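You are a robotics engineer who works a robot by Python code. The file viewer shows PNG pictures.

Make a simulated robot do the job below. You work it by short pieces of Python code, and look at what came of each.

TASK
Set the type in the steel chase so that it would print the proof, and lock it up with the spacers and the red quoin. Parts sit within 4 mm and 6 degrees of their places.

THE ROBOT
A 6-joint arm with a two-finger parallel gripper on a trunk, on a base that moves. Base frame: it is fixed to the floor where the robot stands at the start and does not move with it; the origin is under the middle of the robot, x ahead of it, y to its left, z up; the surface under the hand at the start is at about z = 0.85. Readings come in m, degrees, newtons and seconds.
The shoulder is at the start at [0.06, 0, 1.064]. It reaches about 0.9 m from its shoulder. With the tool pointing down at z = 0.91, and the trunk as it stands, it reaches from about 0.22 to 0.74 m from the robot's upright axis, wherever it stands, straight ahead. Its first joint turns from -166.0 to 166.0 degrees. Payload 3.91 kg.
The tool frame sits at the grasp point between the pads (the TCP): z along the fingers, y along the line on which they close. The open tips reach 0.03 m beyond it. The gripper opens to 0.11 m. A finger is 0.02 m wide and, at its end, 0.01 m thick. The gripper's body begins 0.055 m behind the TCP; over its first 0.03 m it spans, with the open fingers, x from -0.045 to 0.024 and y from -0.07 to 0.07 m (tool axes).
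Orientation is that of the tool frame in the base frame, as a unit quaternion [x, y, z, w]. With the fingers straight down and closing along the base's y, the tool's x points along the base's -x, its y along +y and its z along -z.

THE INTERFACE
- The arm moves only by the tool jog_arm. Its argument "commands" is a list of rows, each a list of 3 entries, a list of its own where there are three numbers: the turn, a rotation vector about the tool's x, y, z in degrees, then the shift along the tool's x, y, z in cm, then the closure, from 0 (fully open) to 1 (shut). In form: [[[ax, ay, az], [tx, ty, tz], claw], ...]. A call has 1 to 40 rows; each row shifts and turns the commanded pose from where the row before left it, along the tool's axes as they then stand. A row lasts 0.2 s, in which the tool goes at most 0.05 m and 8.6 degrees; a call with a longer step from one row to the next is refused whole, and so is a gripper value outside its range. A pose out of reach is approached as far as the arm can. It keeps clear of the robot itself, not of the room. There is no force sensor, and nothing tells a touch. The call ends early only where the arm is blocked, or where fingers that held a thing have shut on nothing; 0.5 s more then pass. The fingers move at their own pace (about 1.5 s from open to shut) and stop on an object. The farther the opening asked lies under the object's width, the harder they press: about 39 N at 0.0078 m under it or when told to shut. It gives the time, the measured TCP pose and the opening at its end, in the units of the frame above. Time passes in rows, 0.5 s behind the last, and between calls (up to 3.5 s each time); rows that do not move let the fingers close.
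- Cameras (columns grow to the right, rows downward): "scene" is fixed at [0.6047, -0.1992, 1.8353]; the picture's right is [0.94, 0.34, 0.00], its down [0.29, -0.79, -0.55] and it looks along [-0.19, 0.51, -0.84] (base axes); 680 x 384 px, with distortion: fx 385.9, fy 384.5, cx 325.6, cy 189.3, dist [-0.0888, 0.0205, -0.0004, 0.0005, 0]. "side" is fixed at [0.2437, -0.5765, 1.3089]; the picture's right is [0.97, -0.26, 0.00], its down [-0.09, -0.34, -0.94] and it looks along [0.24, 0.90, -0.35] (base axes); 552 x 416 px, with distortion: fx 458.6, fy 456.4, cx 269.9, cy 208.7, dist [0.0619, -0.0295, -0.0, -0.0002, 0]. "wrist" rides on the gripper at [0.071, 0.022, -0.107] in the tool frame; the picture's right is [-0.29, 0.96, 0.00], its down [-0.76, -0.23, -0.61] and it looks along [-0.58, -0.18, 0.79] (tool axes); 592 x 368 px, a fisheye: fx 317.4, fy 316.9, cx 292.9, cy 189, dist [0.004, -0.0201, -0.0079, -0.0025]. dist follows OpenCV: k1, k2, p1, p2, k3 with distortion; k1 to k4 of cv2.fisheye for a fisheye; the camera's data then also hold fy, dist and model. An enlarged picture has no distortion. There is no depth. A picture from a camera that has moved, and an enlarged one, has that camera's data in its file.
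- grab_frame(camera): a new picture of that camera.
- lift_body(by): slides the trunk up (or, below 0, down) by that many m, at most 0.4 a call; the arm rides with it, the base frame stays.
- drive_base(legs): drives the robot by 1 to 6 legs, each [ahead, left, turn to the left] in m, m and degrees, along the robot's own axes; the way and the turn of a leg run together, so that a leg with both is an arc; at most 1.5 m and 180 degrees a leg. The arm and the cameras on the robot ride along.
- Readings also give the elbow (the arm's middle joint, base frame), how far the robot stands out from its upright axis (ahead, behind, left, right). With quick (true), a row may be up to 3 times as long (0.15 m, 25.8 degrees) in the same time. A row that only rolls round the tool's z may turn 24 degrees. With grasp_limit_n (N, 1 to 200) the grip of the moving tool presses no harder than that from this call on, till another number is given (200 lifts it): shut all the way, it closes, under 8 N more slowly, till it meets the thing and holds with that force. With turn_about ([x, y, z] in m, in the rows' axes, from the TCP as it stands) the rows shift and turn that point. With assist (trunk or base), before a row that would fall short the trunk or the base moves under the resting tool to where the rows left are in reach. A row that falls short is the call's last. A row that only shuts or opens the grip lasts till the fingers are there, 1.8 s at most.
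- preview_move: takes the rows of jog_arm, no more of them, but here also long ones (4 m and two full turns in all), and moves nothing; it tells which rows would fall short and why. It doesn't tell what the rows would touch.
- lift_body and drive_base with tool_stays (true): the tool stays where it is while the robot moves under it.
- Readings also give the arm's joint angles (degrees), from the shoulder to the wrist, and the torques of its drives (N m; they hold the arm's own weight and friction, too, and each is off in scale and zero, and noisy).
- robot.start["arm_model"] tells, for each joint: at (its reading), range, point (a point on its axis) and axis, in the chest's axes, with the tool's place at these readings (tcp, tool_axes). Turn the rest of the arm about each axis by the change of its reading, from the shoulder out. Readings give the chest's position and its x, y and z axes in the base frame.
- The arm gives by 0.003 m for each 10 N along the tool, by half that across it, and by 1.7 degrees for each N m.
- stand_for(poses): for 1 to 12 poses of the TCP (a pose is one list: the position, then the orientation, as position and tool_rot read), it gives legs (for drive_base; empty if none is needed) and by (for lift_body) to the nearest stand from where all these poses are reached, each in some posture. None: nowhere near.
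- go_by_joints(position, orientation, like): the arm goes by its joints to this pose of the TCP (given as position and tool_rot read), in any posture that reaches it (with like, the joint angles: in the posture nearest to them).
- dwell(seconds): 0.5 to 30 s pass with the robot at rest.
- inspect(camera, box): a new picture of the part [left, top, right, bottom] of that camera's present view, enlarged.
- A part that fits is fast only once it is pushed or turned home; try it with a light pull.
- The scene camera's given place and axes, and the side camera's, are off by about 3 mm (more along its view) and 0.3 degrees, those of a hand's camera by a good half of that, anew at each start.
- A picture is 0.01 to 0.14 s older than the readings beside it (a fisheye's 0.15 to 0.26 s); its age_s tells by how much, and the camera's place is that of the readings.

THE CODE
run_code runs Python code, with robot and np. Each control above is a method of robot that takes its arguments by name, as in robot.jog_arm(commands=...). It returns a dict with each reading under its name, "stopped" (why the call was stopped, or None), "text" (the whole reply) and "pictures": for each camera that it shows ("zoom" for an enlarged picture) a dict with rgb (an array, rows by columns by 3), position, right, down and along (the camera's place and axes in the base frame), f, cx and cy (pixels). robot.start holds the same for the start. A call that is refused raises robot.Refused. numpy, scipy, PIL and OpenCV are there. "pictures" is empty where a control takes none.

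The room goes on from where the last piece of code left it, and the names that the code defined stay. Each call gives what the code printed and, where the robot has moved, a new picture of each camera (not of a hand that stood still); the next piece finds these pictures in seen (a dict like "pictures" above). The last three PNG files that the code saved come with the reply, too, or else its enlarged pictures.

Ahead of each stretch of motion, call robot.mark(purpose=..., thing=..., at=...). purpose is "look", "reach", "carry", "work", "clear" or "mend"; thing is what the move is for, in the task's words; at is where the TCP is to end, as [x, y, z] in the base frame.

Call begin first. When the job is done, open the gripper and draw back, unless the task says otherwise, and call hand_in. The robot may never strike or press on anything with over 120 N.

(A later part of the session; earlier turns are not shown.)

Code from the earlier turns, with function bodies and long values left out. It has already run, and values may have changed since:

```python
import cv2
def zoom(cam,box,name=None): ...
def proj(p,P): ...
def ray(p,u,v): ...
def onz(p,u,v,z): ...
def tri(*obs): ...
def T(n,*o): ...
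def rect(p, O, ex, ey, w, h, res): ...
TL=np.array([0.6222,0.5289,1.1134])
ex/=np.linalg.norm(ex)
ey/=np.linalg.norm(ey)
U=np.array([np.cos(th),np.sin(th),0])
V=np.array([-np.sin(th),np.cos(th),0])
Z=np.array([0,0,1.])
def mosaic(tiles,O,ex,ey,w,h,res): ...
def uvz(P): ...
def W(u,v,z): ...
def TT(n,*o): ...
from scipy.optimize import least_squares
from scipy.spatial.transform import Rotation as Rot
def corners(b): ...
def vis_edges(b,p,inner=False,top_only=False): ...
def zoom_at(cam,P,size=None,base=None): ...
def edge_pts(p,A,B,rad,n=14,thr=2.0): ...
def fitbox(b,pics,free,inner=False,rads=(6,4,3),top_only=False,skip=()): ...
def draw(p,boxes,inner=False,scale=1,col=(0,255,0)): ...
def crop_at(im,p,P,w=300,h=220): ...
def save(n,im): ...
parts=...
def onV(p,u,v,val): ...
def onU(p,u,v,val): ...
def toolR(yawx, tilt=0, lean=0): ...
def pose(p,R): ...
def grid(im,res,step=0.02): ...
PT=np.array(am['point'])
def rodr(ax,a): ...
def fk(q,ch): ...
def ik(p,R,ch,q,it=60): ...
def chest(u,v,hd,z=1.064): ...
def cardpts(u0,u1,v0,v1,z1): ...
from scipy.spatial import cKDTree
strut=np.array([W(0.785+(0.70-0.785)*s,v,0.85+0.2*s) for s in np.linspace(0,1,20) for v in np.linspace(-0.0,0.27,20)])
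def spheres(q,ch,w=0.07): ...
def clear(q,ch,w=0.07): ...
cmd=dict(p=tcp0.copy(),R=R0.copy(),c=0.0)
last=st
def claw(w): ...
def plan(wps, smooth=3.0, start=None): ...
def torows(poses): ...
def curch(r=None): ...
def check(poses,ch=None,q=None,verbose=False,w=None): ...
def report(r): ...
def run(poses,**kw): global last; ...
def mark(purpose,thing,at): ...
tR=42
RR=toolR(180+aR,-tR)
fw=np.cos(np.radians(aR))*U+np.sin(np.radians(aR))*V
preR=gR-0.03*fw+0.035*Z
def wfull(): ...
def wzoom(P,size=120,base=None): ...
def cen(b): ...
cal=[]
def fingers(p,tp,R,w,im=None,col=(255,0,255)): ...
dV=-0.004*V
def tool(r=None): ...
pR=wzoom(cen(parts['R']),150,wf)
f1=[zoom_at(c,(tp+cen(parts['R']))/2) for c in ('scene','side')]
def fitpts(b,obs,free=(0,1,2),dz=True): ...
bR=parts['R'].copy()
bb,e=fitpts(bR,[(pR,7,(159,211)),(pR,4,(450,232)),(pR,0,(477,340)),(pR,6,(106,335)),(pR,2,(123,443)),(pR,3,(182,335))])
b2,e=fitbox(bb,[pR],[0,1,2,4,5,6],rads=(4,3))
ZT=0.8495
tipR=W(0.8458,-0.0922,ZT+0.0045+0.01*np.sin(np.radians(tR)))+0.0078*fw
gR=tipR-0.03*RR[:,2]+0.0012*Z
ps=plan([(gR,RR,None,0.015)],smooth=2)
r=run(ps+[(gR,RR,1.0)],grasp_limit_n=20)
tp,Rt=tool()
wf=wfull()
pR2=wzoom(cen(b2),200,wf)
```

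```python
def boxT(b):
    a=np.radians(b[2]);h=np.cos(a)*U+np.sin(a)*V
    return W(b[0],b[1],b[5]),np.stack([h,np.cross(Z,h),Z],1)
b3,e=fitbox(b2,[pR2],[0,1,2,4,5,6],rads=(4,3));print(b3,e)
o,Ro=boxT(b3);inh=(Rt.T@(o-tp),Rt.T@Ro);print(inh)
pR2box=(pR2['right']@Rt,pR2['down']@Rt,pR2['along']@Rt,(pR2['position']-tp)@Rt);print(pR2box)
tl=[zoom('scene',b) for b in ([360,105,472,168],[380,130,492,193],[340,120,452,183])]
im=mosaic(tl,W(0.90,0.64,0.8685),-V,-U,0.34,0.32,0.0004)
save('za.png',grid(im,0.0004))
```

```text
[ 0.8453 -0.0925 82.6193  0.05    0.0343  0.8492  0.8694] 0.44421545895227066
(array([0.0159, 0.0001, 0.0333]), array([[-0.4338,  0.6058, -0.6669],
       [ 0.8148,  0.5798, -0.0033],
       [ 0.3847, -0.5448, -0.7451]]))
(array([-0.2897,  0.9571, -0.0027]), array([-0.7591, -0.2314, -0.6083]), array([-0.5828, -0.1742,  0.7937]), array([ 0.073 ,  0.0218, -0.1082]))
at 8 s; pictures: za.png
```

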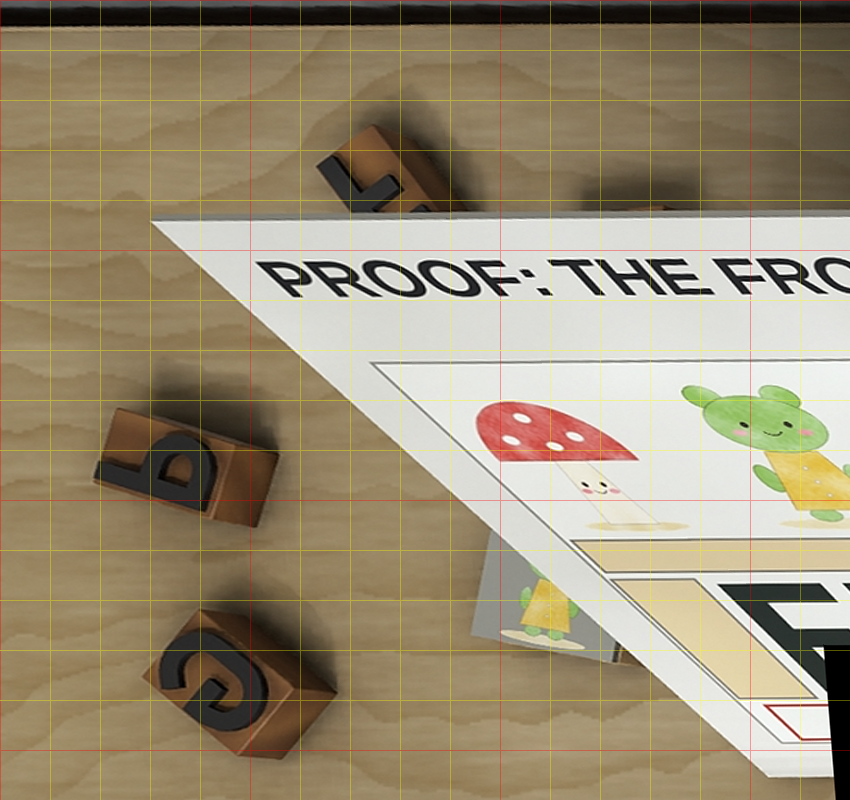

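```python
def target_tool(b,inh):
    o,Ro=boxT(b);R=Ro@inh[1].T;return o-R@inh[0],R
ZF=ZT+0.012
chN=chest(0.072,0.46,-15.5)
bRt=[0.420,0.496,0.3,0.05,0.035,ZF,ZF+0.02]
pT,RT=target_tool(bRt,inh);print(uvz(pT))
shift=W(0.072,0.46,0)
carry=pT+0.075*Z-shift
ps=plan([(gR+0.03*Z-0.012*fw,RR,None,0.02),(preR+dV+0.005*Z,RR,None,0.025),(W(0.705,-0.18,0.95),RR,None,0.03),(W(0.56,-0.18,0.985),RR,None,0.04),(carry,RT,None,0.04)])
qq=check(ps)
print(robot.preview_move(commands=torows(ps+[(pT-shift,RT,1.0)]))['text'])
def test(n,p,R,ch,q=None):
    az=np.degrees(np.arctan2(*((ch[1].T@(p-0.205*R[:,2]-ch[0]))-PT[1])[[1,0]]))
    best=None
    for j7 in (-120,0,120):
        qq,e=ik(p,R,ch,[-az,30,0,90,0,60,j7],200)
        qq[6]=(qq[6]+180)%360-180
        if best is None or e+1e-5*abs(qq[4])<best[1]+1e-5*abs(best[0][4]): best=(qq,e)
    print(n,np.round(best[0]),round(best[1],4),clear(best[0],ch));return best[0]
test('Rplace',pT,RT,chN)
test('F',W(0.8215,0.485,0.89),toolR(180-55,-20),chN)
test('O',W(0.80,0.39,0.89),toolR(180,0),chN)
test('O',W(0.79,0.39,0.89),toolR(90,0),chN)
test('quoin',W(0.386,0.51,0.91),toolR(90,0),chN)
test('quoin',W(0.386,0.51,0.91),toolR(270,0),chN)
test('big',W(0.37,-0.055,0.885),toolR(90,0),chN)
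test('mush',W(0.465,-0.02,0.885),toolR(97,0),chN)
test('mush',W(0.465,-0.02,0.885),toolR(277,0),chN);
```

```text
[0.4139 0.5044 0.8969]
24 rows; ik err 0.0 qmin [ -56.   16.    0.   25.   37.    5. -239.] qmax [ 14.  80.   0. 129. 306.  55. -59.] dq 97.0 {'card': (0.025, 'body', 4), 'card2': (0.071, 'body', 6), 'wall': (0.036, 'fing', 0), 'table': (0.028, 'cam', 0)}
would fall short: row 17, 18, 19, 20, 21, 22, 23, 24, 25 (row 17: the arm can't take that pose from this posture; short by 0.015 m and 4.0 degrees; another posture of the arm reaches the last pose; with assist the robot looks for a place from which the rows are in reach)
Rplace [-55.  36.   0. 126. -67.  46. 153.] 0.0 {'card': (0.213, 'fing'), 'card2': (0.817, 'fing'), 'wall': (0.444, 'fing'), 'table': (0.039, 'cam')}
F [-24.  74.   0.  31. -19.  68.  70.] 0.0 {'card': (0.146, 'body'), 'card2': (0.748, 'fing'), 'wall': (0.039, 'fing'), 'table': (0.062, 'body')}
O [-11.  76.   0.  23.  -0.  80.  -5.] 0.0 {'card': (0.009, 'fore'), 'card2': (0.623, 'body'), 'wall': (0.056, 'box'), 'table': (0.067, 'body')}
O [-11.  74.   0.  29.  -0.  78.  85.] 0.0 {'card': (0.009, 'fore'), 'card2': (0.636, 'box'), 'wall': (0.052, 'body'), 'table': (0.067, 'body')}
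quoin [-30.  22.   0. 125.  -0.  33. 105.] 0.0 {'card': (0.226, 'fing'), 'card2': (0.825, 'box'), 'wall': (0.456, 'body'), 'table': (0.087, 'body')}
quoin [-30.  22.   0. 125.  -0.  33. -75.] 0.0 {'card': (0.226, 'fing'), 'card2': (0.799, 'cam'), 'wall': (0.456, 'body'), 'table': (0.087, 'body')}
big [49. 56.  0. 66. -0. 58. 26.] 0.0 {'card': (0.168, 'fing'), 'card2': (0.361, 'fing'), 'wall': (0.472, 'body'), 'table': (0.062, 'body')}
mush [39. 58.  0. 61. -0. 61. 29.] 0.0 {'card': (0.074, 'fing'), 'card2': (0.329, 'fing'), 'wall': (0.377, 'body'), 'table': (0.062, 'body')}
mush [  39.   58.    0.   61.   -0.   61. -151.] 0.0 {'card': (0.074, 'fing'), 'card2': (0.326, 'cam'), 'wall': (0.377, 'body'), 'table': (0.062, 'body')}
at 8 s; pictures: scene, wrist, side
```

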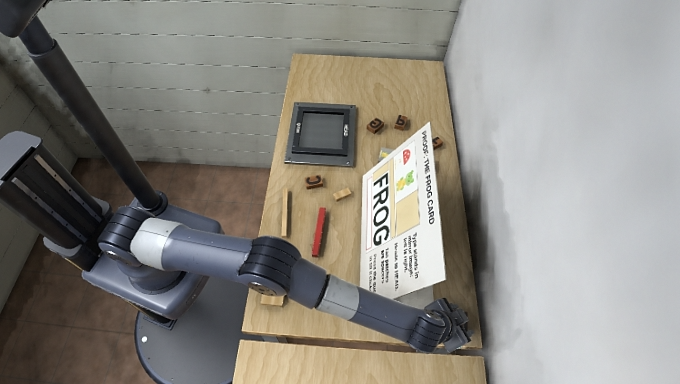

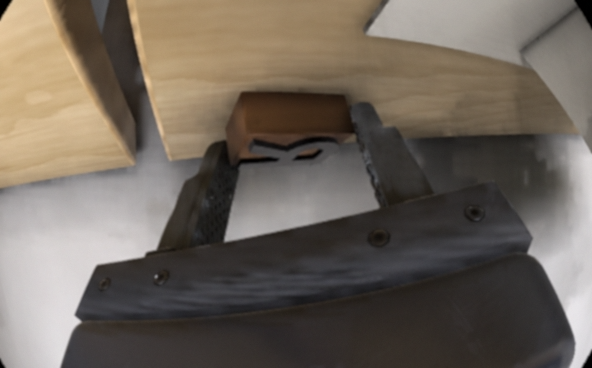

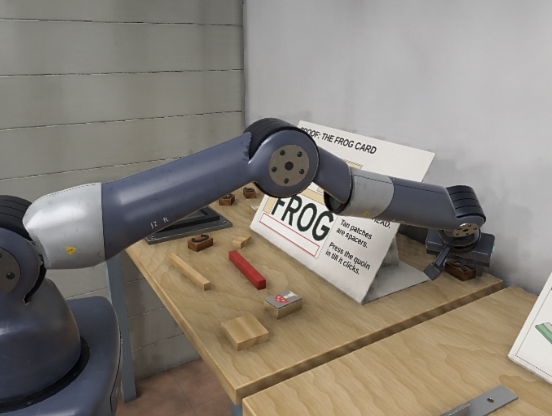

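```python
ps=plan([(gR+0.03*Z-0.012*fw,RR,None,0.02),(preR+dV+0.005*Z,RR,None,0.025),(W(0.705,-0.18,0.95),RR,None,0.03),(W(0.57,-0.175,0.98),toolR(180+15,-30),None,0.04),(W(0.45,-0.07,0.98),toolR(180-15,-18),None,0.035),(carry,RT,None,0.025)])
qq=check(ps)
t=robot.preview_move(commands=torows(ps+[(pT-shift,RT,1.0)]))['text'];print(t)
if t.startswith('every'):
    mark('carry','type R',pT)
    r=run(ps);print(r['text'])
```

```text
24 rows; ik err 0.0 qmin [-56.  15.   0.  25. -56.  28. -80.] qmax [  8.  80.   0. 126.  48.  55. 135.] dq 25.0 {'card': (0.024, 'body', 4), 'card2': (0.071, 'body', 6), 'wall': (0.036, 'fing', 0), 'table': (0.028, 'cam', 0)}
every row is in reach
t 10.4 stopped stopped in row 8: the held thing left the tool; the commanded pose is now the measured one uvz [ 0.7174 -0.1694  0.9462] err mm [ 375.5  -213.81  -25.71] rot err [ 0.39  0.41 82.1 ] w 0.0259 q [6.4, 58.5, 0.0, 58.5, 46.9, 43.8, -79.0] chest [0.0015, -0.0005, 1.064]
clock: 10.4
position: [0.7366, 0.0285, 0.9462]
tool_rot: [-0.345, 0.869, 0.131, 0.328]
gripper_width: 0.0259
joint angles: [6.4, 58.5, 0.0, 58.5, 46.9, 43.8, -79.0]
joint torques: [0.09, -30.2, 0.84, -6.34, 0.6, -0.09, -0.02]
elbow: [0.351, -0.0327, 1.2797]
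joints allow a turn about the tool's z of: [250.0, -90.0]
trunk travel left (down, up): [-0.504, 0.086]
robot x, y, heading: [0.0017, 0.0017, 0.1]
stands out: [0.772, 0.296, 0.296, 0.296]
chest position: [0.0015, -0.0005, 1.064]
chest axes: [[1.0, 0.0, -0.0012], [0.0, 1.0, -0.0003], [0.0012, 0.0003, 1.0]]
stopped in row 8: the held thing left the tool; the commanded pose is now the measured one
Traceback (most recent call last):
  File "code23", line 6, in <module>
    r=run(ps);print(r['text'])
  File "code16", line 45, in run
    if r['stopped']: print(r['text']);raise RuntimeError('stopped')
                                      ^^^^^^^^^^^^^^^^^^^^^^^^^^^^^
RuntimeError: stopped
at 11 s; pictures: scene, wrist, side
```

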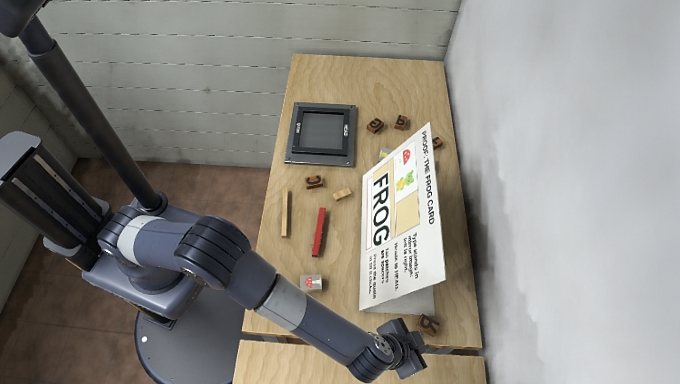

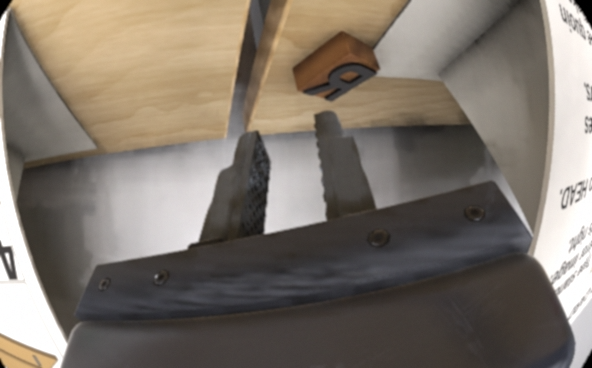

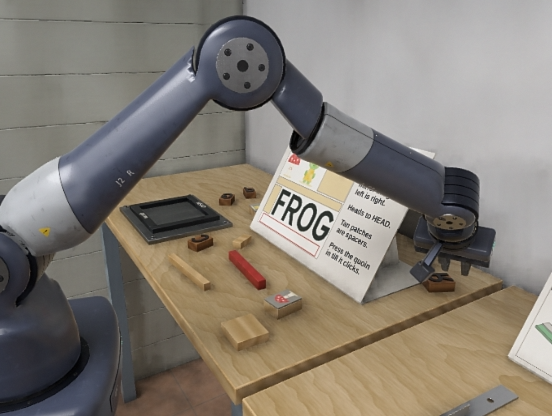

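```python
tp,Rt=tool();cmd.update(p=tp.copy(),R=Rt.copy(),c=claw(0.0259))
wf=wfull()
ps_=zoom('scene',[375,293,487,356]);pw=zoom('wrist',[276,6,396,126]);pd=zoom('side',[395,248,487,317])
save('za.png',ps_['rgb']);save('zb.png',pw['rgb']);save('zc.png',pd['rgb'])
```

```text
at 11 s; pictures: za.png, zb.png, zc.png
```

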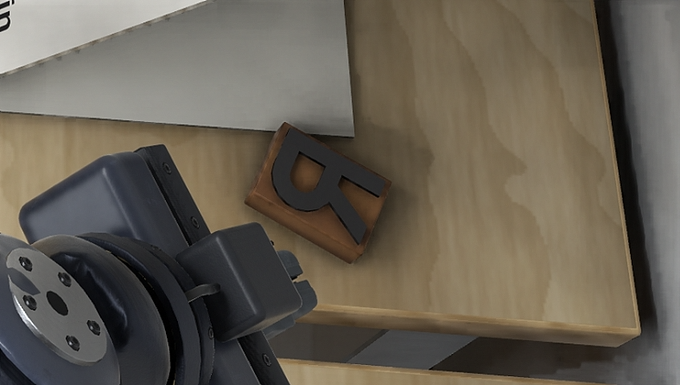

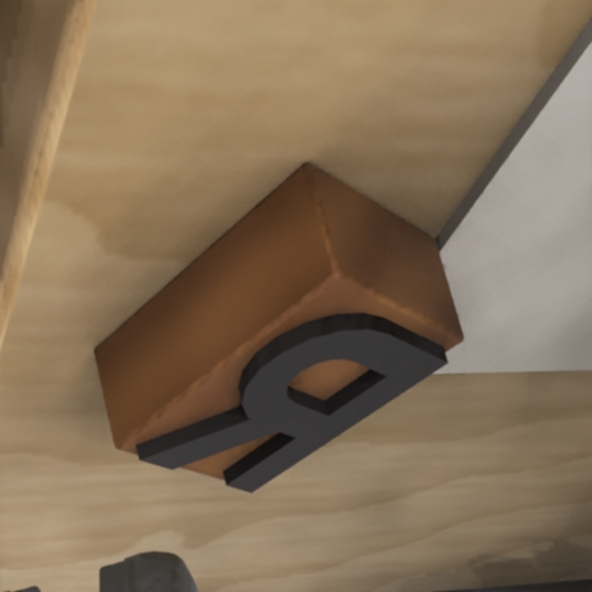

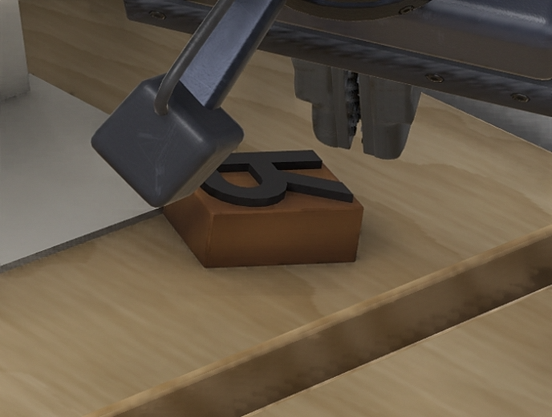

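```python
b0=[0.772,-0.108,152,0.05,0.035,ZT,ZT+0.02]
print(np.round(proj(pw,corners(b0))))
bb,e=fitpts(b0,[(pw,4,(307,163)),(pw,0,(337,273)),(pw,1,(464,340)),(pw,5,(437,238)),(pw,7,(94,351)),(pw,3,(115,446))]);print(bb,e)
b2,e=fitbox(bb,[pw],[0,1,2,4,5,6],rads=(4,3));print(b2,e)
bs,e=fitbox([b2[0],b2[1]+0.003,b2[2],0.05,0.035,0.847,0.867],[ps_],[0,1,2,3,4],rads=(6,4,3));print(bs,e)
save('za.png',draw(pw,[b2]))
for t in (25,30,35,40):
  for a in (b2[2]-90,):
    R=toolR(180+a,-t);f=np.cos(np.radians(a))*U+np.sin(np.radians(a))*V
    p=W(b2[0],b2[1],ZT+0.003+0.01*np.sin(np.radians(t)))+0.006*f-0.03*R[:,2]
    test((t,a),p,R,curch())
    o,Ro=boxT(b2);ih=(R.T@(o-p),R.T@Ro)
    test('  place',*target_tool(bRt,ih),chN)
    test('  place',*target_tool(bRt,ih),chest(0.072,0.54,-15.5))
```

```text
[[319. 298.]
 [440. 362.]
 [225. 501.]
 [ 99. 462.]
 [289. 187.]
 [411. 262.]
 [203. 412.]
 [ 78. 365.]]
[  0.7666  -0.1065 153.6984   0.05     0.035    0.8496   0.8696] 2.7310645796010817
[  0.7658  -0.1072 153.6714   0.05     0.0349   0.8501   0.8698] 0.26554689954674526
[  0.766   -0.1026 153.6707   0.0485   0.0347   0.847    0.867 ] 0.2760936071057387
(25, np.float64(63.671425660924854)) [ -1.  83.   0.  14.  25.  79. -82.] 0.0 {'card': (0.038, 'body'), 'card2': (0.084, 'cam'), 'wall': (0.095, 'fing'), 'table': (0.054, 'body')}
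  place [-42.  34.   0. 115. -31.  47. 141.] 0.0 {'card': (0.19, 'fing'), 'card2': (0.817, 'fing'), 'wall': (0.422, 'body'), 'table': (0.065, 'body')}
  place [-28.  31.   0. 120. -39.  41. 135.] 0.0 {'card': (0.19, 'fing'), 'card2': (0.817, 'fing'), 'wall': (0.422, 'body'), 'table': (0.065, 'body')}
(30, np.float64(63.671425660924854)) [  1.  82.   0.  16.  30.  77. -86.] 0.0 {'card': (0.043, 'body'), 'card2': (0.076, 'cam'), 'wall': (0.095, 'fing'), 'table': (0.05, 'body')}
  place [-45.  36.   0. 114. -34.  52. 146.] 0.0 {'card': (0.191, 'fing'), 'card2': (0.818, 'fing'), 'wall': (0.422, 'body'), 'table': (0.062, 'body')}
  place [-32.  33.   0. 119. -43.  45. 141.] 0.0 {'card': (0.191, 'fing'), 'card2': (0.818, 'fing'), 'wall': (0.422, 'body'), 'table': (0.062, 'body')}
(35, np.float64(63.671425660924854)) [  2.  82.   0.  18.  36.  76. -89.] 0.0 {'card': (0.049, 'body'), 'card2': (0.069, 'cam'), 'wall': (0.096, 'fing'), 'table': (0.042, 'cam')}
  place [-48.  38.   0. 112. -36.  56. 149.] 0.0 {'card': (0.192, 'fing'), 'card2': (0.818, 'fing'), 'wall': (0.422, 'body'), 'table': (0.053, 'cam')}
  place [-35.  36.   0. 119. -46.  49. 147.] 0.0 {'card': (0.192, 'fing'), 'card2': (0.818, 'fing'), 'wall': (0.422, 'body'), 'table': (0.053, 'cam')}
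(40, np.float64(63.671425660924854)) [  3.  83.   0.  19.  41.  76. -92.] 0.0 {'card': (0.053, 'body'), 'card2': (0.062, 'wrist'), 'wall': (0.096, 'fing'), 'table': (0.029, 'cam')}
  place [-50.  41.   0. 110. -38.  60. 153.] 0.0 {'card': (0.193, 'fing'), 'card2': (0.819, 'fing'), 'wall': (0.422, 'body'), 'table': (0.04, 'cam')}
  place [-38.  38.   0. 117. -48.  53. 151.] 0.0 {'card': (0.193, 'fing'), 'card2': (0.819, 'fing'), 'wall': (0.422, 'body'), 'table': (0.04, 'cam')}
at 11 s; pictures: za.png
```

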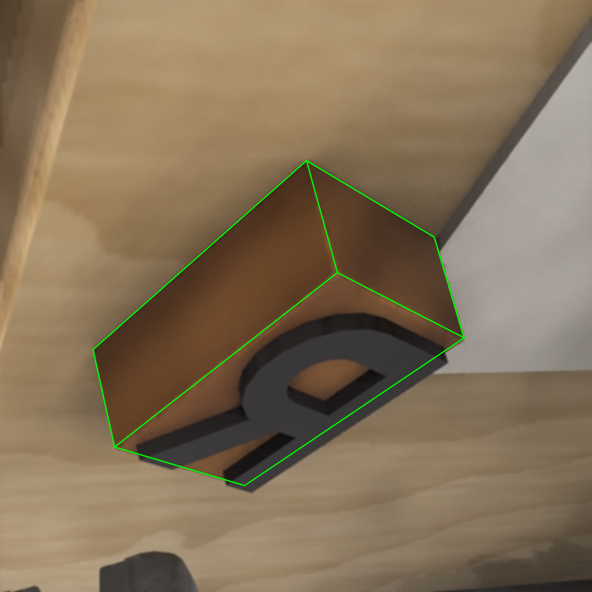

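```python
tR=32;aR=63.7
RR=toolR(180+aR,-tR);fw=np.cos(np.radians(aR))*U+np.sin(np.radians(aR))*V
gR=W(0.7660,-0.1068,ZT+0.0040+0.01*np.sin(np.radians(tR)))+0.005*fw-0.03*RR[:,2]+0.0006*RR[:,1]
preR=gR-0.03*RR[:,2]
cmd['c']=1.0
ps=plan([(preR+0.012*Z-0.006*fw,RR,claw(0.072),0.010),(preR,RR,None,0.012)],smooth=2);qq=check(ps)
ps2=plan([(gR,RR,None,0.012)],smooth=2,start=dict(p=preR,R=RR,c=claw(0.072)));check(ps2,q=qq)
t=robot.preview_move(commands=torows(ps+ps2))['text'];print(t)
if t.startswith('every'):
    mark('mend','type R',gR)
    r=run(ps)
    tp,Rt=tool();wf=wfull()
    pR=wzoom(cen(b2),170,wf)
    b3,e=fitbox(b2,[pR],[0,1,2,4,5,6],rads=(12,8,4,3));print(b3,e)
    save('za.png',fingers(pR,tp,Rt,last['gripper_width'],draw(pR,[b3])))
```

```text
9 rows; ik err 0.0 qmin [  3.  59.   0.  19.  32.  45. -87.] qmax [  6.  79.   0.  58.  46.  79. -79.] dq 8.0 {'card': (0.045, 'body', 3), 'card2': (0.067, 'body', 3), 'wall': (0.103, 'fing', 7), 'table': (0.075, 'body', 8)}
5 rows; ik err 0.0 qmin [  1.  79.   0.  18.  32.  77. -87.] qmax [  2.  82.   0.  19.  32.  79. -87.] dq 1.0 {'card': (0.045, 'body', 1), 'card2': (0.074, 'cam', 2), 'wall': (0.095, 'fing', 4), 'table': (0.05, 'body', 4)}
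every row is in reach
t 13.5 stopped None uvz [ 0.7537 -0.1293  0.9096] err mm [ 0.06  1.25 -0.08] rot err [ 0.07 -0.03 -0.09] w 0.0709 q [2.6, 79.0, 0.0, 19.5, 32.5, 78.4, -87.7] chest [0.0018, -0.0004, 1.064]
[  0.767   -0.1043 153.6597   0.05     0.039    0.8487   0.8681] 0.22574238268843508
at 14 s; pictures: scene, wrist, side, za.png
```

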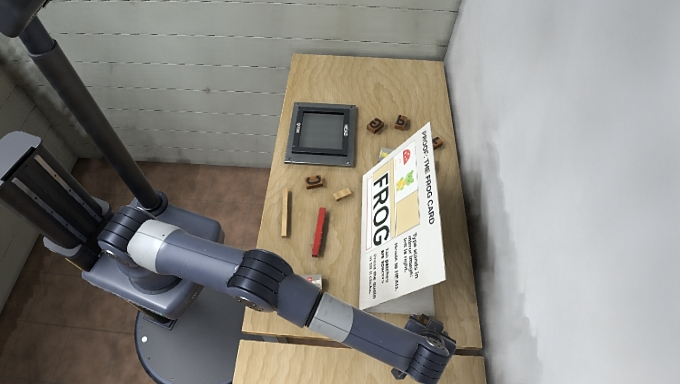

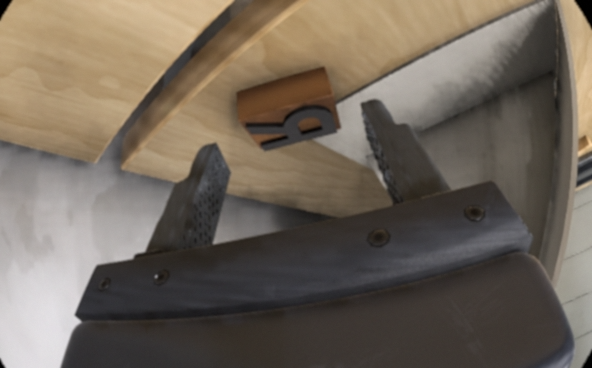

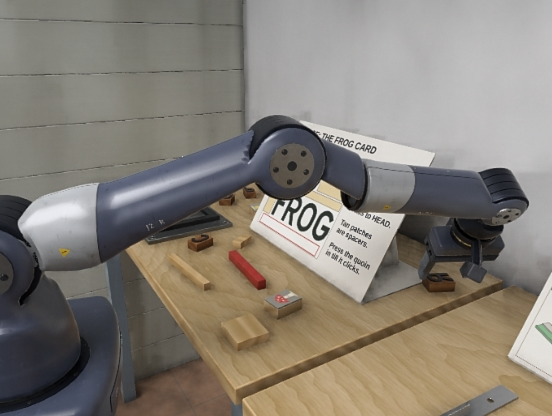

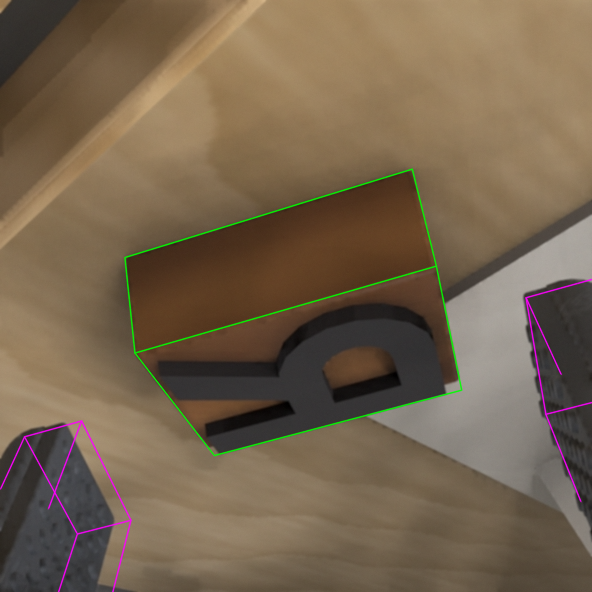

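```python
gR=gR-0.0007*Z
ps=plan([(gR,RR,None,0.012)],smooth=2)
r=run(ps+[(gR,RR,1.0)],grasp_limit_n=25)
tp,Rt=tool();wf=wfull()
pR2=wzoom(cen(b2),200,wf)
b3,e=fitbox(b2,[pR2],[0,1,2,5,6],rads=(8,4,3),skip=[(1,2)]);print(b3,e)
save('za.png',fingers(pR2,tp,Rt,last['gripper_width'],draw(pR2,[b3])))
o,Ro=boxT(b3);inh=(Rt.T@(o-tp),Rt.T@Ro);print(inh)
```

```text
t 16.3 stopped None uvz [ 0.7612 -0.1159  0.8844] err mm [0.57 0.36 0.86] rot err [ 0.06 -0.07  0.06] w 0.0492 q [1.3, 81.9, 0.0, 17.8, 32.6, 76.6, -87.2] chest [0.0019, -0.0004, 1.064]
[  0.7664  -0.1078 153.4364   0.05     0.0349   0.8499   0.8701] 0.5215623622447236
(array([ 0.0102, -0.001 ,  0.0344]), array([[-0.0052,  0.8473, -0.5312],
       [ 1.    ,  0.0057, -0.0007],
       [ 0.0025, -0.5312, -0.8473]]))
at 16 s; pictures: scene, wrist, side, za.png
```

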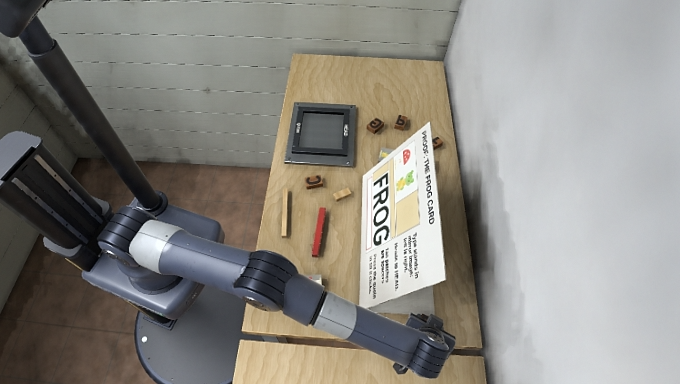

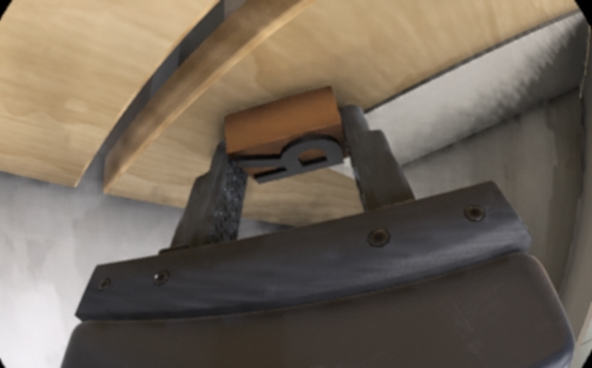

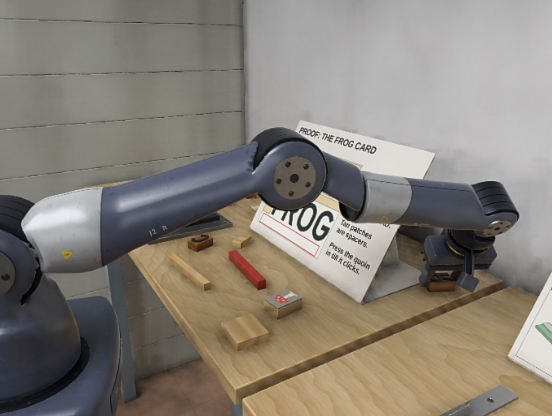

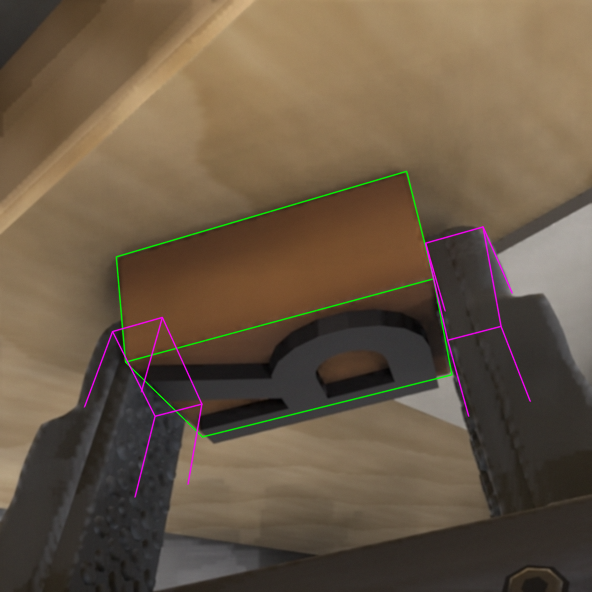

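```python
shift=W(0.072,0.53,0)
pT,RT=target_tool(bRt,inh);carry=pT+0.06*Z-shift
mid=W(0.60,-0.155,0.935)
ps=plan([(gR-0.03*RR[:,2],RR,None,0.015),(W(0.70,-0.15,0.925),RR,None,0.03),(mid,toolR(180+50,-tR),None,0.03)])
qq=check(ps)
ps2=plan([(W(0.50,-0.12,0.955),toolR(180+10,-22),None,0.03),(W(0.42,-0.07,0.957),toolR(180-35,-22),None,0.03),(carry,RT,None,0.025)],start=dict(p=mid,R=ps[-1][1],c=1.0));check(ps2,q=qq)
t=robot.preview_move(commands=torows(ps+ps2))['text'];print(t)
if t.startswith('every'):
    mark('carry','type R',pT)
    r=run(ps)
    pR3=zoom('wrist',[182,32,382,232])
    tp,Rt=tool()
    def heldbox(inh,dims,r=None):
        tp,Rt=tool(r);o=uvz(tp+Rt@inh[0]);h=uvz((Rt@inh[1])[:,0])
        return np.array([o[0],o[1],np.degrees(np.arctan2(h[1],h[0])),dims[0],dims[1],o[2],o[2]+dims[2]])
    save('za.png',draw(pR3,[heldbox(inh,(0.05,0.035,0.02))]))
```

```text
11 rows; ik err 0.0 qmin [  1.  50.   0.  18.  32.  54. -98.] qmax [ 10.  82.   0.  74.  39.  78. -87.] dq 10.0 {'card': (0.031, 'fing', 7), 'card2': (0.074, 'cam', 0), 'wall': (0.101, 'fing', 0), 'table': (0.05, 'body', 0)}
21 rows; ik err 0.0 qmin [-35.  19.   0.  75. -42.  22. -98.] qmax [ 10.  49.   0. 120.  39.  57. 134.] dq 20.0 {'card': (0.049, 'fing', 0), 'card2': (0.144, 'fing', 0), 'wall': (0.266, 'fing', 0), 'table': (0.101, 'body', 0)}
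every row is in reach
t 18.8 stopped None uvz [ 0.6006 -0.1554  0.9351] err mm [ 0.63 -0.36  0.1 ] rot err [ 0.14 -0.11  0.03] w 0.0492 q [9.8, 49.9, 0.0, 74.0, 39.3, 54.2, -98.4] chest [0.0013, -0.0006, 1.064]
at 19 s; pictures: scene, wrist, side, za.png
```

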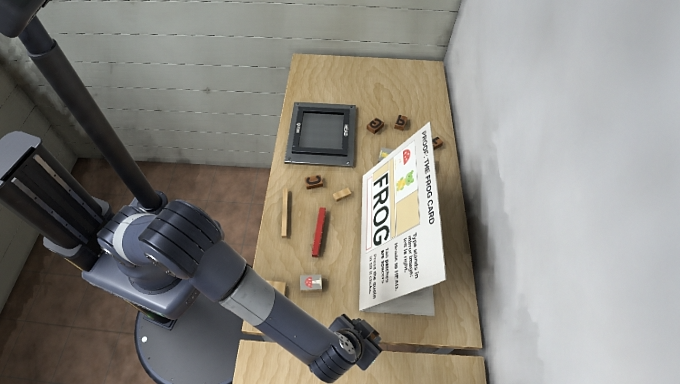

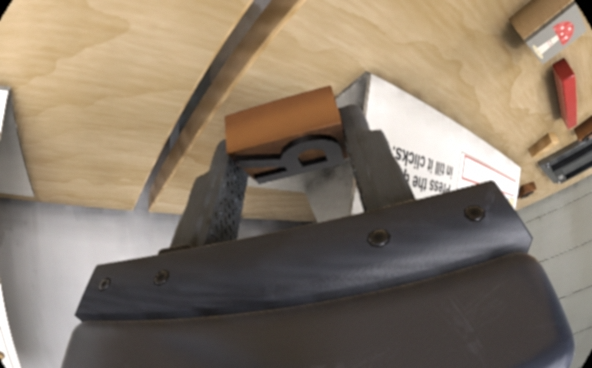

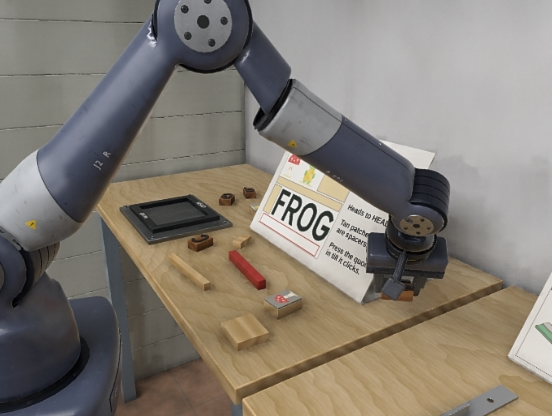

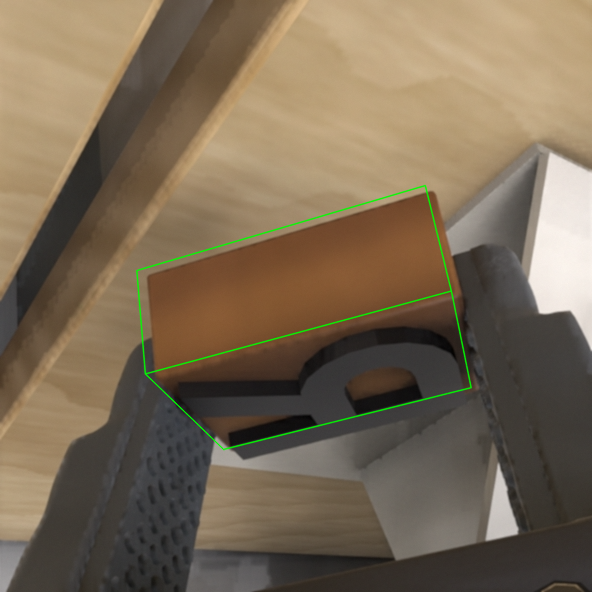

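```python
HE=[]
def axes(p): return np.stack([p['right'],p['down'],p['along']],1)
def sample():
    wf=wfull();tp,Rt=tool();pf,Rf,_,_=fk(np.array(last['joint angles']),curch())
    HE.append(dict(tp=tp,Rt=Rt,cp=wf['position'],cR=axes(wf),p=cmd['p'].copy(),R=cmd['R'].copy(),pf=pf,Rf=Rf));return wf
sample()
r=run(ps2);sample();print(r['stands out'],r['robot x, y, heading'])
before=r
d=shift-np.array([0.0005,0.0005,0])
r=robot.drive_base(legs=[[float(d[0]),float(d[1]),0.0]]);last=r;print(r['text'])
print(uvz(np.r_[r['robot x, y, heading'][:2],0]),uvz(np.array(r['position'])),uvz(carry+shift))
```

```text
t 24.2 stopped None uvz [ 0.3503 -0.023   0.9554] err mm [ 1.35  1.32 -0.63] rot err [-0.04 -0.2   0.08] w 0.0492 q [-34.7, 23.7, 0.0, 117.6, -37.5, 56.1, 134.7] chest [0.0002, 0.0009, 1.0643]
[0.394, 0.296, 0.296, 0.296] [0.0017, 0.0017, 0.1]
clock: 27.4
position: [0.2703, 0.5991, 0.9538]
tool_rot: [0.578, 0.768, -0.165, 0.222]
gripper_width: 0.0492
joint angles: [-34.7, 23.7, 0.0, 117.6, -37.5, 56.1, 134.7]
joint torques: [-0.93, -13.33, 0.65, -3.65, -0.49, 0.37, -0.05]
elbow: [0.0834, 0.5968, 1.4109]
trunk travel left (down, up): [-0.504, 0.086]
robot x, y, heading: [-0.0721, 0.5307, 0.2]
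stands out: [0.394, 0.296, 0.296, 0.296]
chest position: [-0.0731, 0.5293, 1.0632]
chest axes: [[1.0, 0.0, -0.0004], [0.0, 1.0, -0.0006], [0.0004, 0.0006, 1.0]]
[0.0723 0.5307 0.    ] [0.4206 0.5051 0.9538] [0.4209 0.5056 0.956 ]
at 27 s; pictures: scene, wrist, side
```

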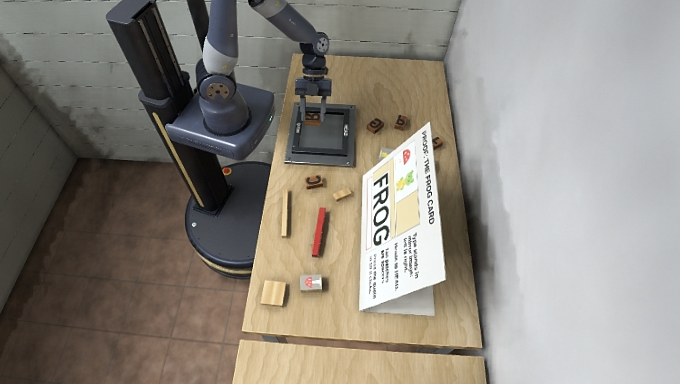

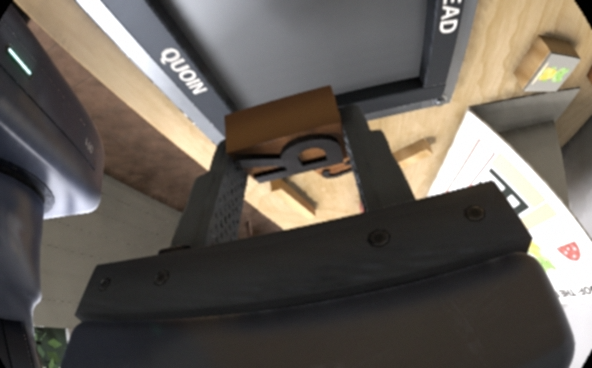

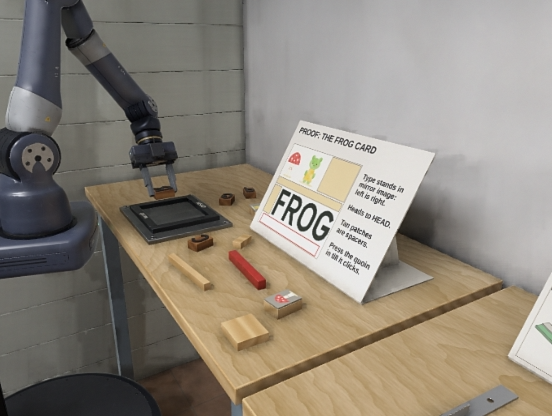

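```python
tp,Rt=tool();wf=wfull()
pf,Rf,_,_=fk(np.array(last['joint angles']),curch())
est=[carry+np.array([-0.0738,0.529,0]),carry+np.array([-0.0733,0.5284,0]),tp,pf];print(uvz(np.array(est)))
cmd['p']=np.r_[np.mean(est,0)[:2],carry[2]];cmd['R']=rodr(Z,np.radians(0.07))@cmd['R'];report(last)
HE0=HE[:];HE.clear();sample()
def corners(b):
    u,v,yaw,L,Wd,z0,z1=b[:7]; a=np.radians(yaw); h=np.cos(a)*U+np.sin(a)*V; l=np.cross(Z,h); M=np.stack([h,l,Z],1)
    if len(b)>7: M=M@Rot.from_rotvec([b[7],b[8],0],degrees=True).as_matrix()
    return W(u,v,z0)+np.array([[sx*L/2,sy*Wd/2,z] for z in (z1-z0,0) for sx,sy in ((1,1),(1,-1),(-1,-1),(-1,1))])@M.T
def fitbox(b,pics,free,inner=False,rads=(6,4,3),top_only=False,skip=(),mask=None):
    # free may hold 'z' (shift both z0 and z1)
    b=np.array(b,float);dz='z' in free;free=[f for f in free if f!='z']
    def mk(b,x):
        bb=b.copy();bb[free]=x[:len(free)]
        if dz: bb[5:7]+=x[-1]
        return bb
    for rad in rads:
        obs=[];C=corners(b)
        for ip,p in enumerate(pics):
            for i,j in vis_edges(b,p,inner,top_only):
                if (i,j) in skip or (ip,i,j) in skip: continue
                n=int(np.clip(np.linalg.norm(proj(p,C[i])-proj(p,C[j]))/6,3,25))
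                e=edge_pts(p,C[i],C[j],rad,n)
                if mask is not None: e=[x for x in e if mask(p,C[i]+(C[j]-C[i])*x[0])]
                if e: obs.append((p,i,j,np.array([x[0] for x in e]),np.array([x[1] for x in e]),np.array([x[2] for x in e])))
        def f(x):
            C=corners(mk(b,x))
            return np.concatenate([((proj(p,C[i]+(C[j]-C[i])*t[:,None])-q)*nr).sum(1) for p,i,j,t,q,nr in obs])
        sc=np.r_[np.array([.001,.001,1,.001,.001,.001,.001,1,1])[free],[.001]*dz]
        r=least_squares(f,np.r_[b[free],[0.]*dz],loss='cauchy',f_scale=0.8,x_scale=sc);b=mk(b,r.x)
    return b,round(float(np.median(np.abs(r.fun))),2)
hb=heldbox(inh,(0.05,0.035,0.02));print('held (robot)',hb)
g=hb.copy();g[1]+=0.004;g[5:7]-=0.002
pf_=[zoom_at(c,cen(g)-0.02*Z) for c in ('scene','side')]
g,e=fitbox(g,pf_,[0,1,2,'z'],rads=(8,5,3,2));print('held (cams)',g,e)
save('za.png',cv2.resize(np.hstack([crop_at(draw(p,[g]),p,cen(g),240,200) for p in pf_]),None,fx=2.5,fy=2.5,interpolation=cv2.INTER_CUBIC))
save('zb.png',zoom('wrist',[470,0,592,122])['rgb'])
# proof
pp=zoom('side',[255,140,385,265])
im=rect(pp,TL,ex,ey,0.28,0.3,0.0003);save('zc.png',im)
gr=im.astype(float).mean(2);row=gr[610:790].min(0);dark=row<90
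print([i for i in range(1,len(dark)) if dark[i]!=dark[i-1]])
```

```text
[[0.4192 0.5051 0.956 ]
 [0.4195 0.5044 0.956 ]
 [0.4206 0.5051 0.9538]
 [0.4191 0.5047 0.9541]]
t 27.4 stopped None uvz [0.4206 0.5051 0.9538] err mm [ 0.99  0.25 -2.23] rot err [-0.02 -0.22 -0.08] w 0.0492 q [-34.7, 23.7, 0.0, 117.6, -37.5, 56.1, 134.7] chest [-0.0731, 0.5293, 1.0632]
held (robot) [0.4198 0.4954 0.2941 0.05   0.035  0.9193 0.9393]
held (cams) [0.4202 0.5    2.5977 0.05   0.035  0.9196 0.9396] 0.59
[195, 320, 349, 504, 533, 705, 733, 895]
at 27 s; pictures: za.png, zb.png, zc.png
```

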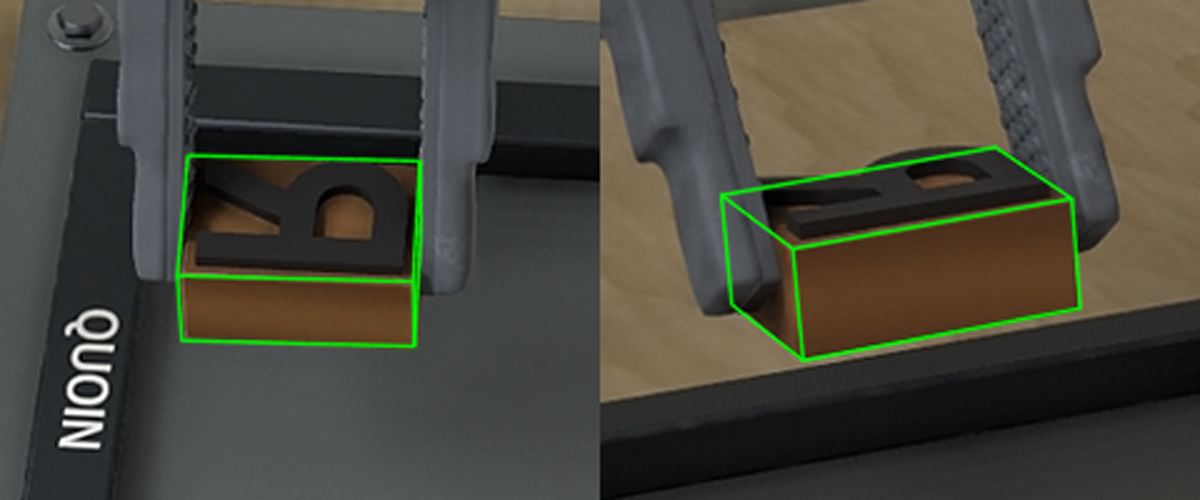

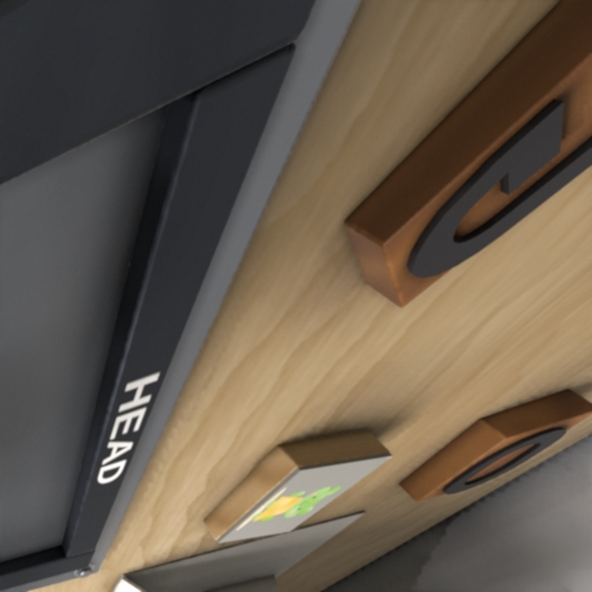

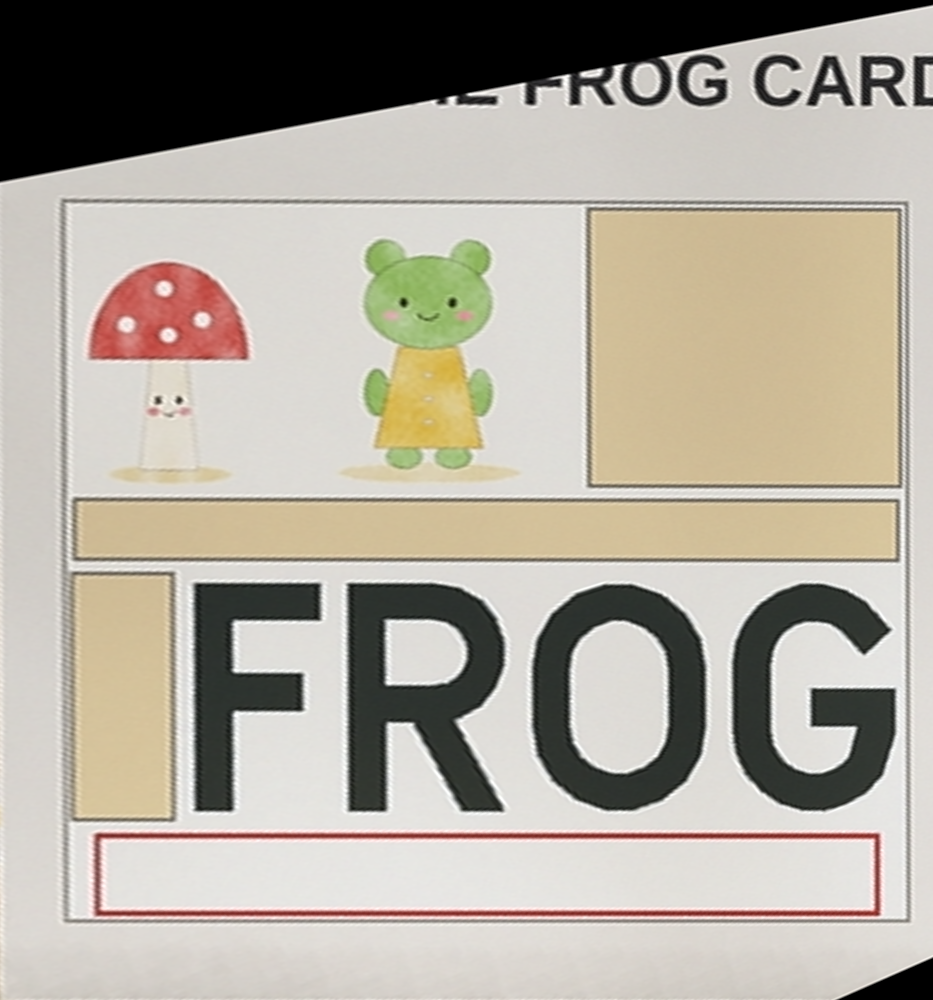

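```python
def wtiles(boxes=([120,0,260,140],[230,0,370,140],[340,0,480,140])):
    return [zoom('wrist',list(b)) for b in boxes]
def seg_hits_box(A,B,lo,hi):
    d=B-A;t0,t1=0.,0.985
    for i in range(3):
        if abs(d[i])<1e-9:
            if not lo[i]<A[i]<hi[i]: return False
        else:
            a,b=sorted(((lo[i]-A[i])/d[i],(hi[i]-A[i])/d[i]));t0=max(t0,a);t1=min(t1,b)
            if t0>t1: return False
    return True
def mkmask(boxes=(),m=0.002):
    tp,Rt=tool();w=last['gripper_width']
    O=[(tp,Rt,np.array([-.012,w/2-.001,-.06]),np.array([.012,w/2+.017,.032])),(tp,Rt,np.array([-.012,-w/2-.018,-.06]),np.array([.012,-w/2+.0,.032])),(tp,Rt,np.array([-.05,-.062,-.1]),np.array([.026,.062,-.053]))]
    for b in boxes:
        o,Ro=boxT(b);O.append((o,Ro,np.array([-b[3]/2-m,-b[4]/2-m,-m]),np.array([b[3]/2+m,b[4]/2+m,b[6]-b[5]+m])))
    def mask(p,P): return not any(seg_hits_box(R.T@(p['position']-o),R.T@(P-o),lo,hi) for o,R,lo,hi in O)
    return mask
tl=wtiles()
hb=heldbox(inh,(0.05,0.035,0.02))
ph=wzoom(cen(hb),170,wf)
hb,e=fitbox(hb,[ph],[0,1,2,'z'],rads=(14,8,4,3),skip=[(1,2)],mask=mkmask());print('held',hb,e)
cw=np.array([0.4472,0.507,0.3,0.140,0.1623,0.861,0.873])
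cw,e=fitbox(cw,tl,[0,1,2,'z'],inner=True,rads=(14,8,4,3),mask=mkmask([hb]));print('chase',cw,e)
save('za.png',np.hstack([draw(p,[cw],inner=True) for p in tl]));save('zb.png',draw(ph,[hb]))
```

```text
held [0.4195 0.4947 0.7193 0.05   0.035  0.92   0.94  ] 0.27
chase [0.4461 0.5053 0.6867 0.14   0.1623 0.8612 0.8732] 0.59
at 27 s; pictures: za.png, zb.png
```

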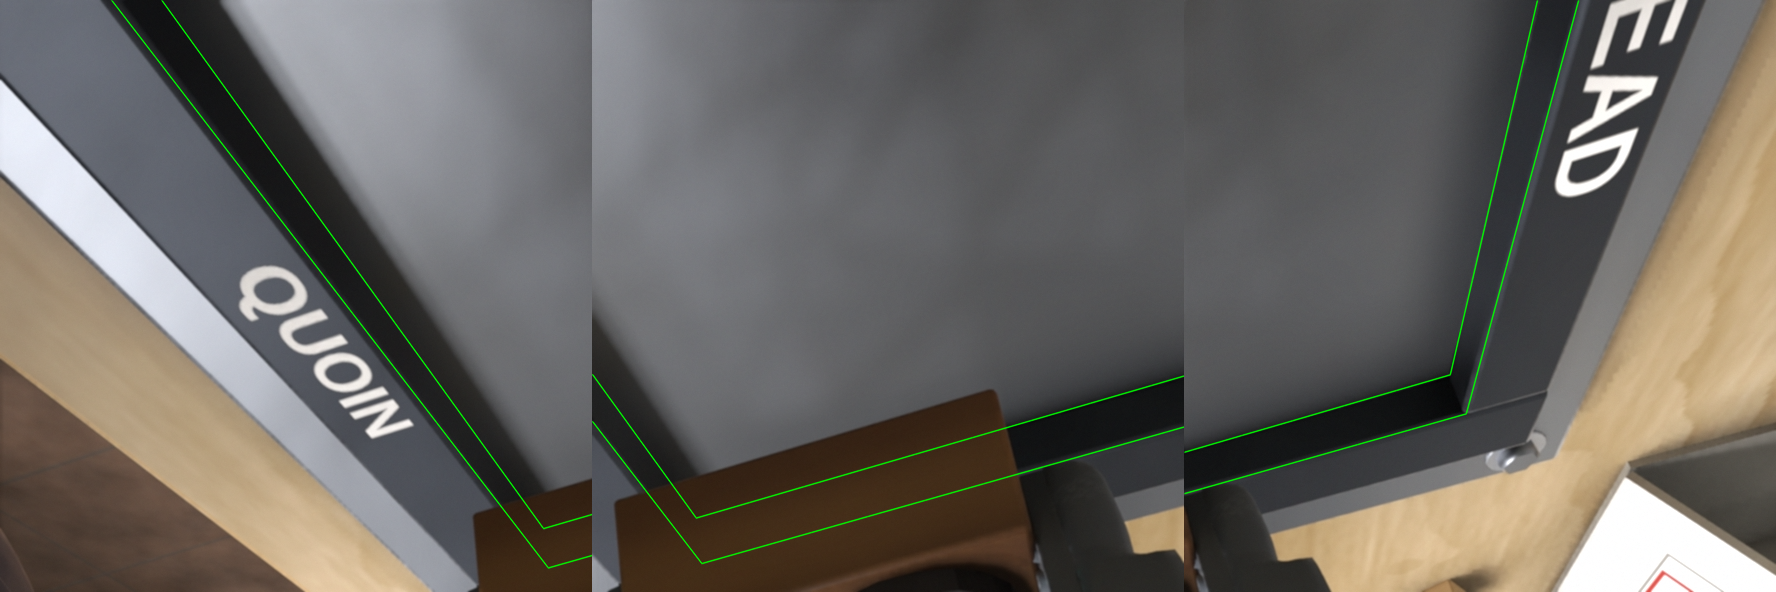

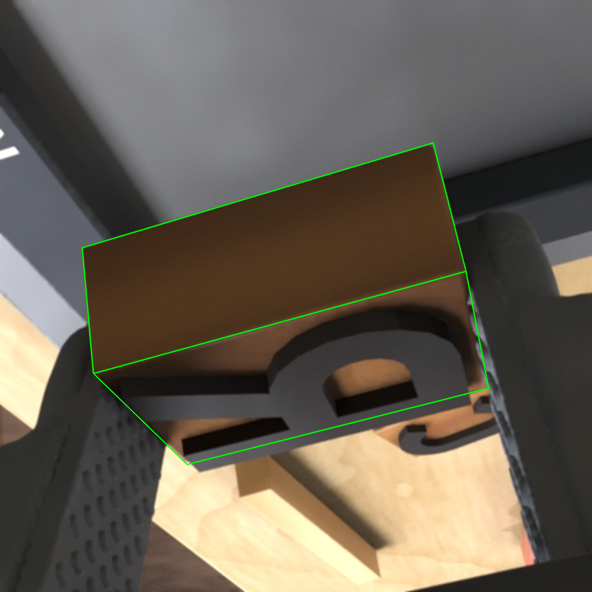

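```python
CA=np.radians(0.35);A_=np.cos(CA)*U+np.sin(CA)*V;B_=np.cross(Z,A_)
pT=cmd['p']-0.0005*A_-0.0035*B_-0.0593*Z;RT=cmd['R'].copy()
mark('carry','type R',pT)
r=run(plan([(pT+0.012*Z,RT,None,0.02),(pT,RT,None,0.006)],smooth=2));wf=sample()
hb=heldbox(inh,(0.05,0.035,0.02));ph=wzoom(cen(hb),170,wf)
hb,e=fitbox(hb,[ph],[0,1,2,'z'],rads=(14,8,4,3),skip=[(1,2)],mask=mkmask());print('held',hb,e)
tl=wtiles(([70,0,230,160],[120,80,280,240],[350,60,510,220],[400,0,560,160]))
c2,e=fitbox(cw,tl,[0,1,2,'z'],inner=True,rads=(14,8,4,3),mask=mkmask([hb]));print('chase',c2,e)
save('za.png',np.vstack([np.hstack([draw(p,[c2],inner=True) for p in tl[i:i+2]]) for i in (0,2)]))
pf_=[zoom_at(c,cen(hb)) for c in ('scene','side')]
save('zb.png',np.hstack([p['rgb'][:385] for p in pf_]))
```

```text
t 28.9 stopped None uvz [0.4187 0.502  0.8955] err mm [-0.43  0.65 -1.23] rot err [-0.13 -0.26  0.03] w 0.0492 q [-34.1, 34.0, 0.0, 119.0, -44.0, 47.0, 144.2] chest [-0.073, 0.5295, 1.0632]
held [0.4189 0.4914 0.7111 0.05   0.035  0.8611 0.8811] 0.3
chase [0.4456 0.5065 0.5063 0.14   0.1623 0.8606 0.8726] 0.77
at 29 s; pictures: scene, wrist, side, za.png, zb.png
```

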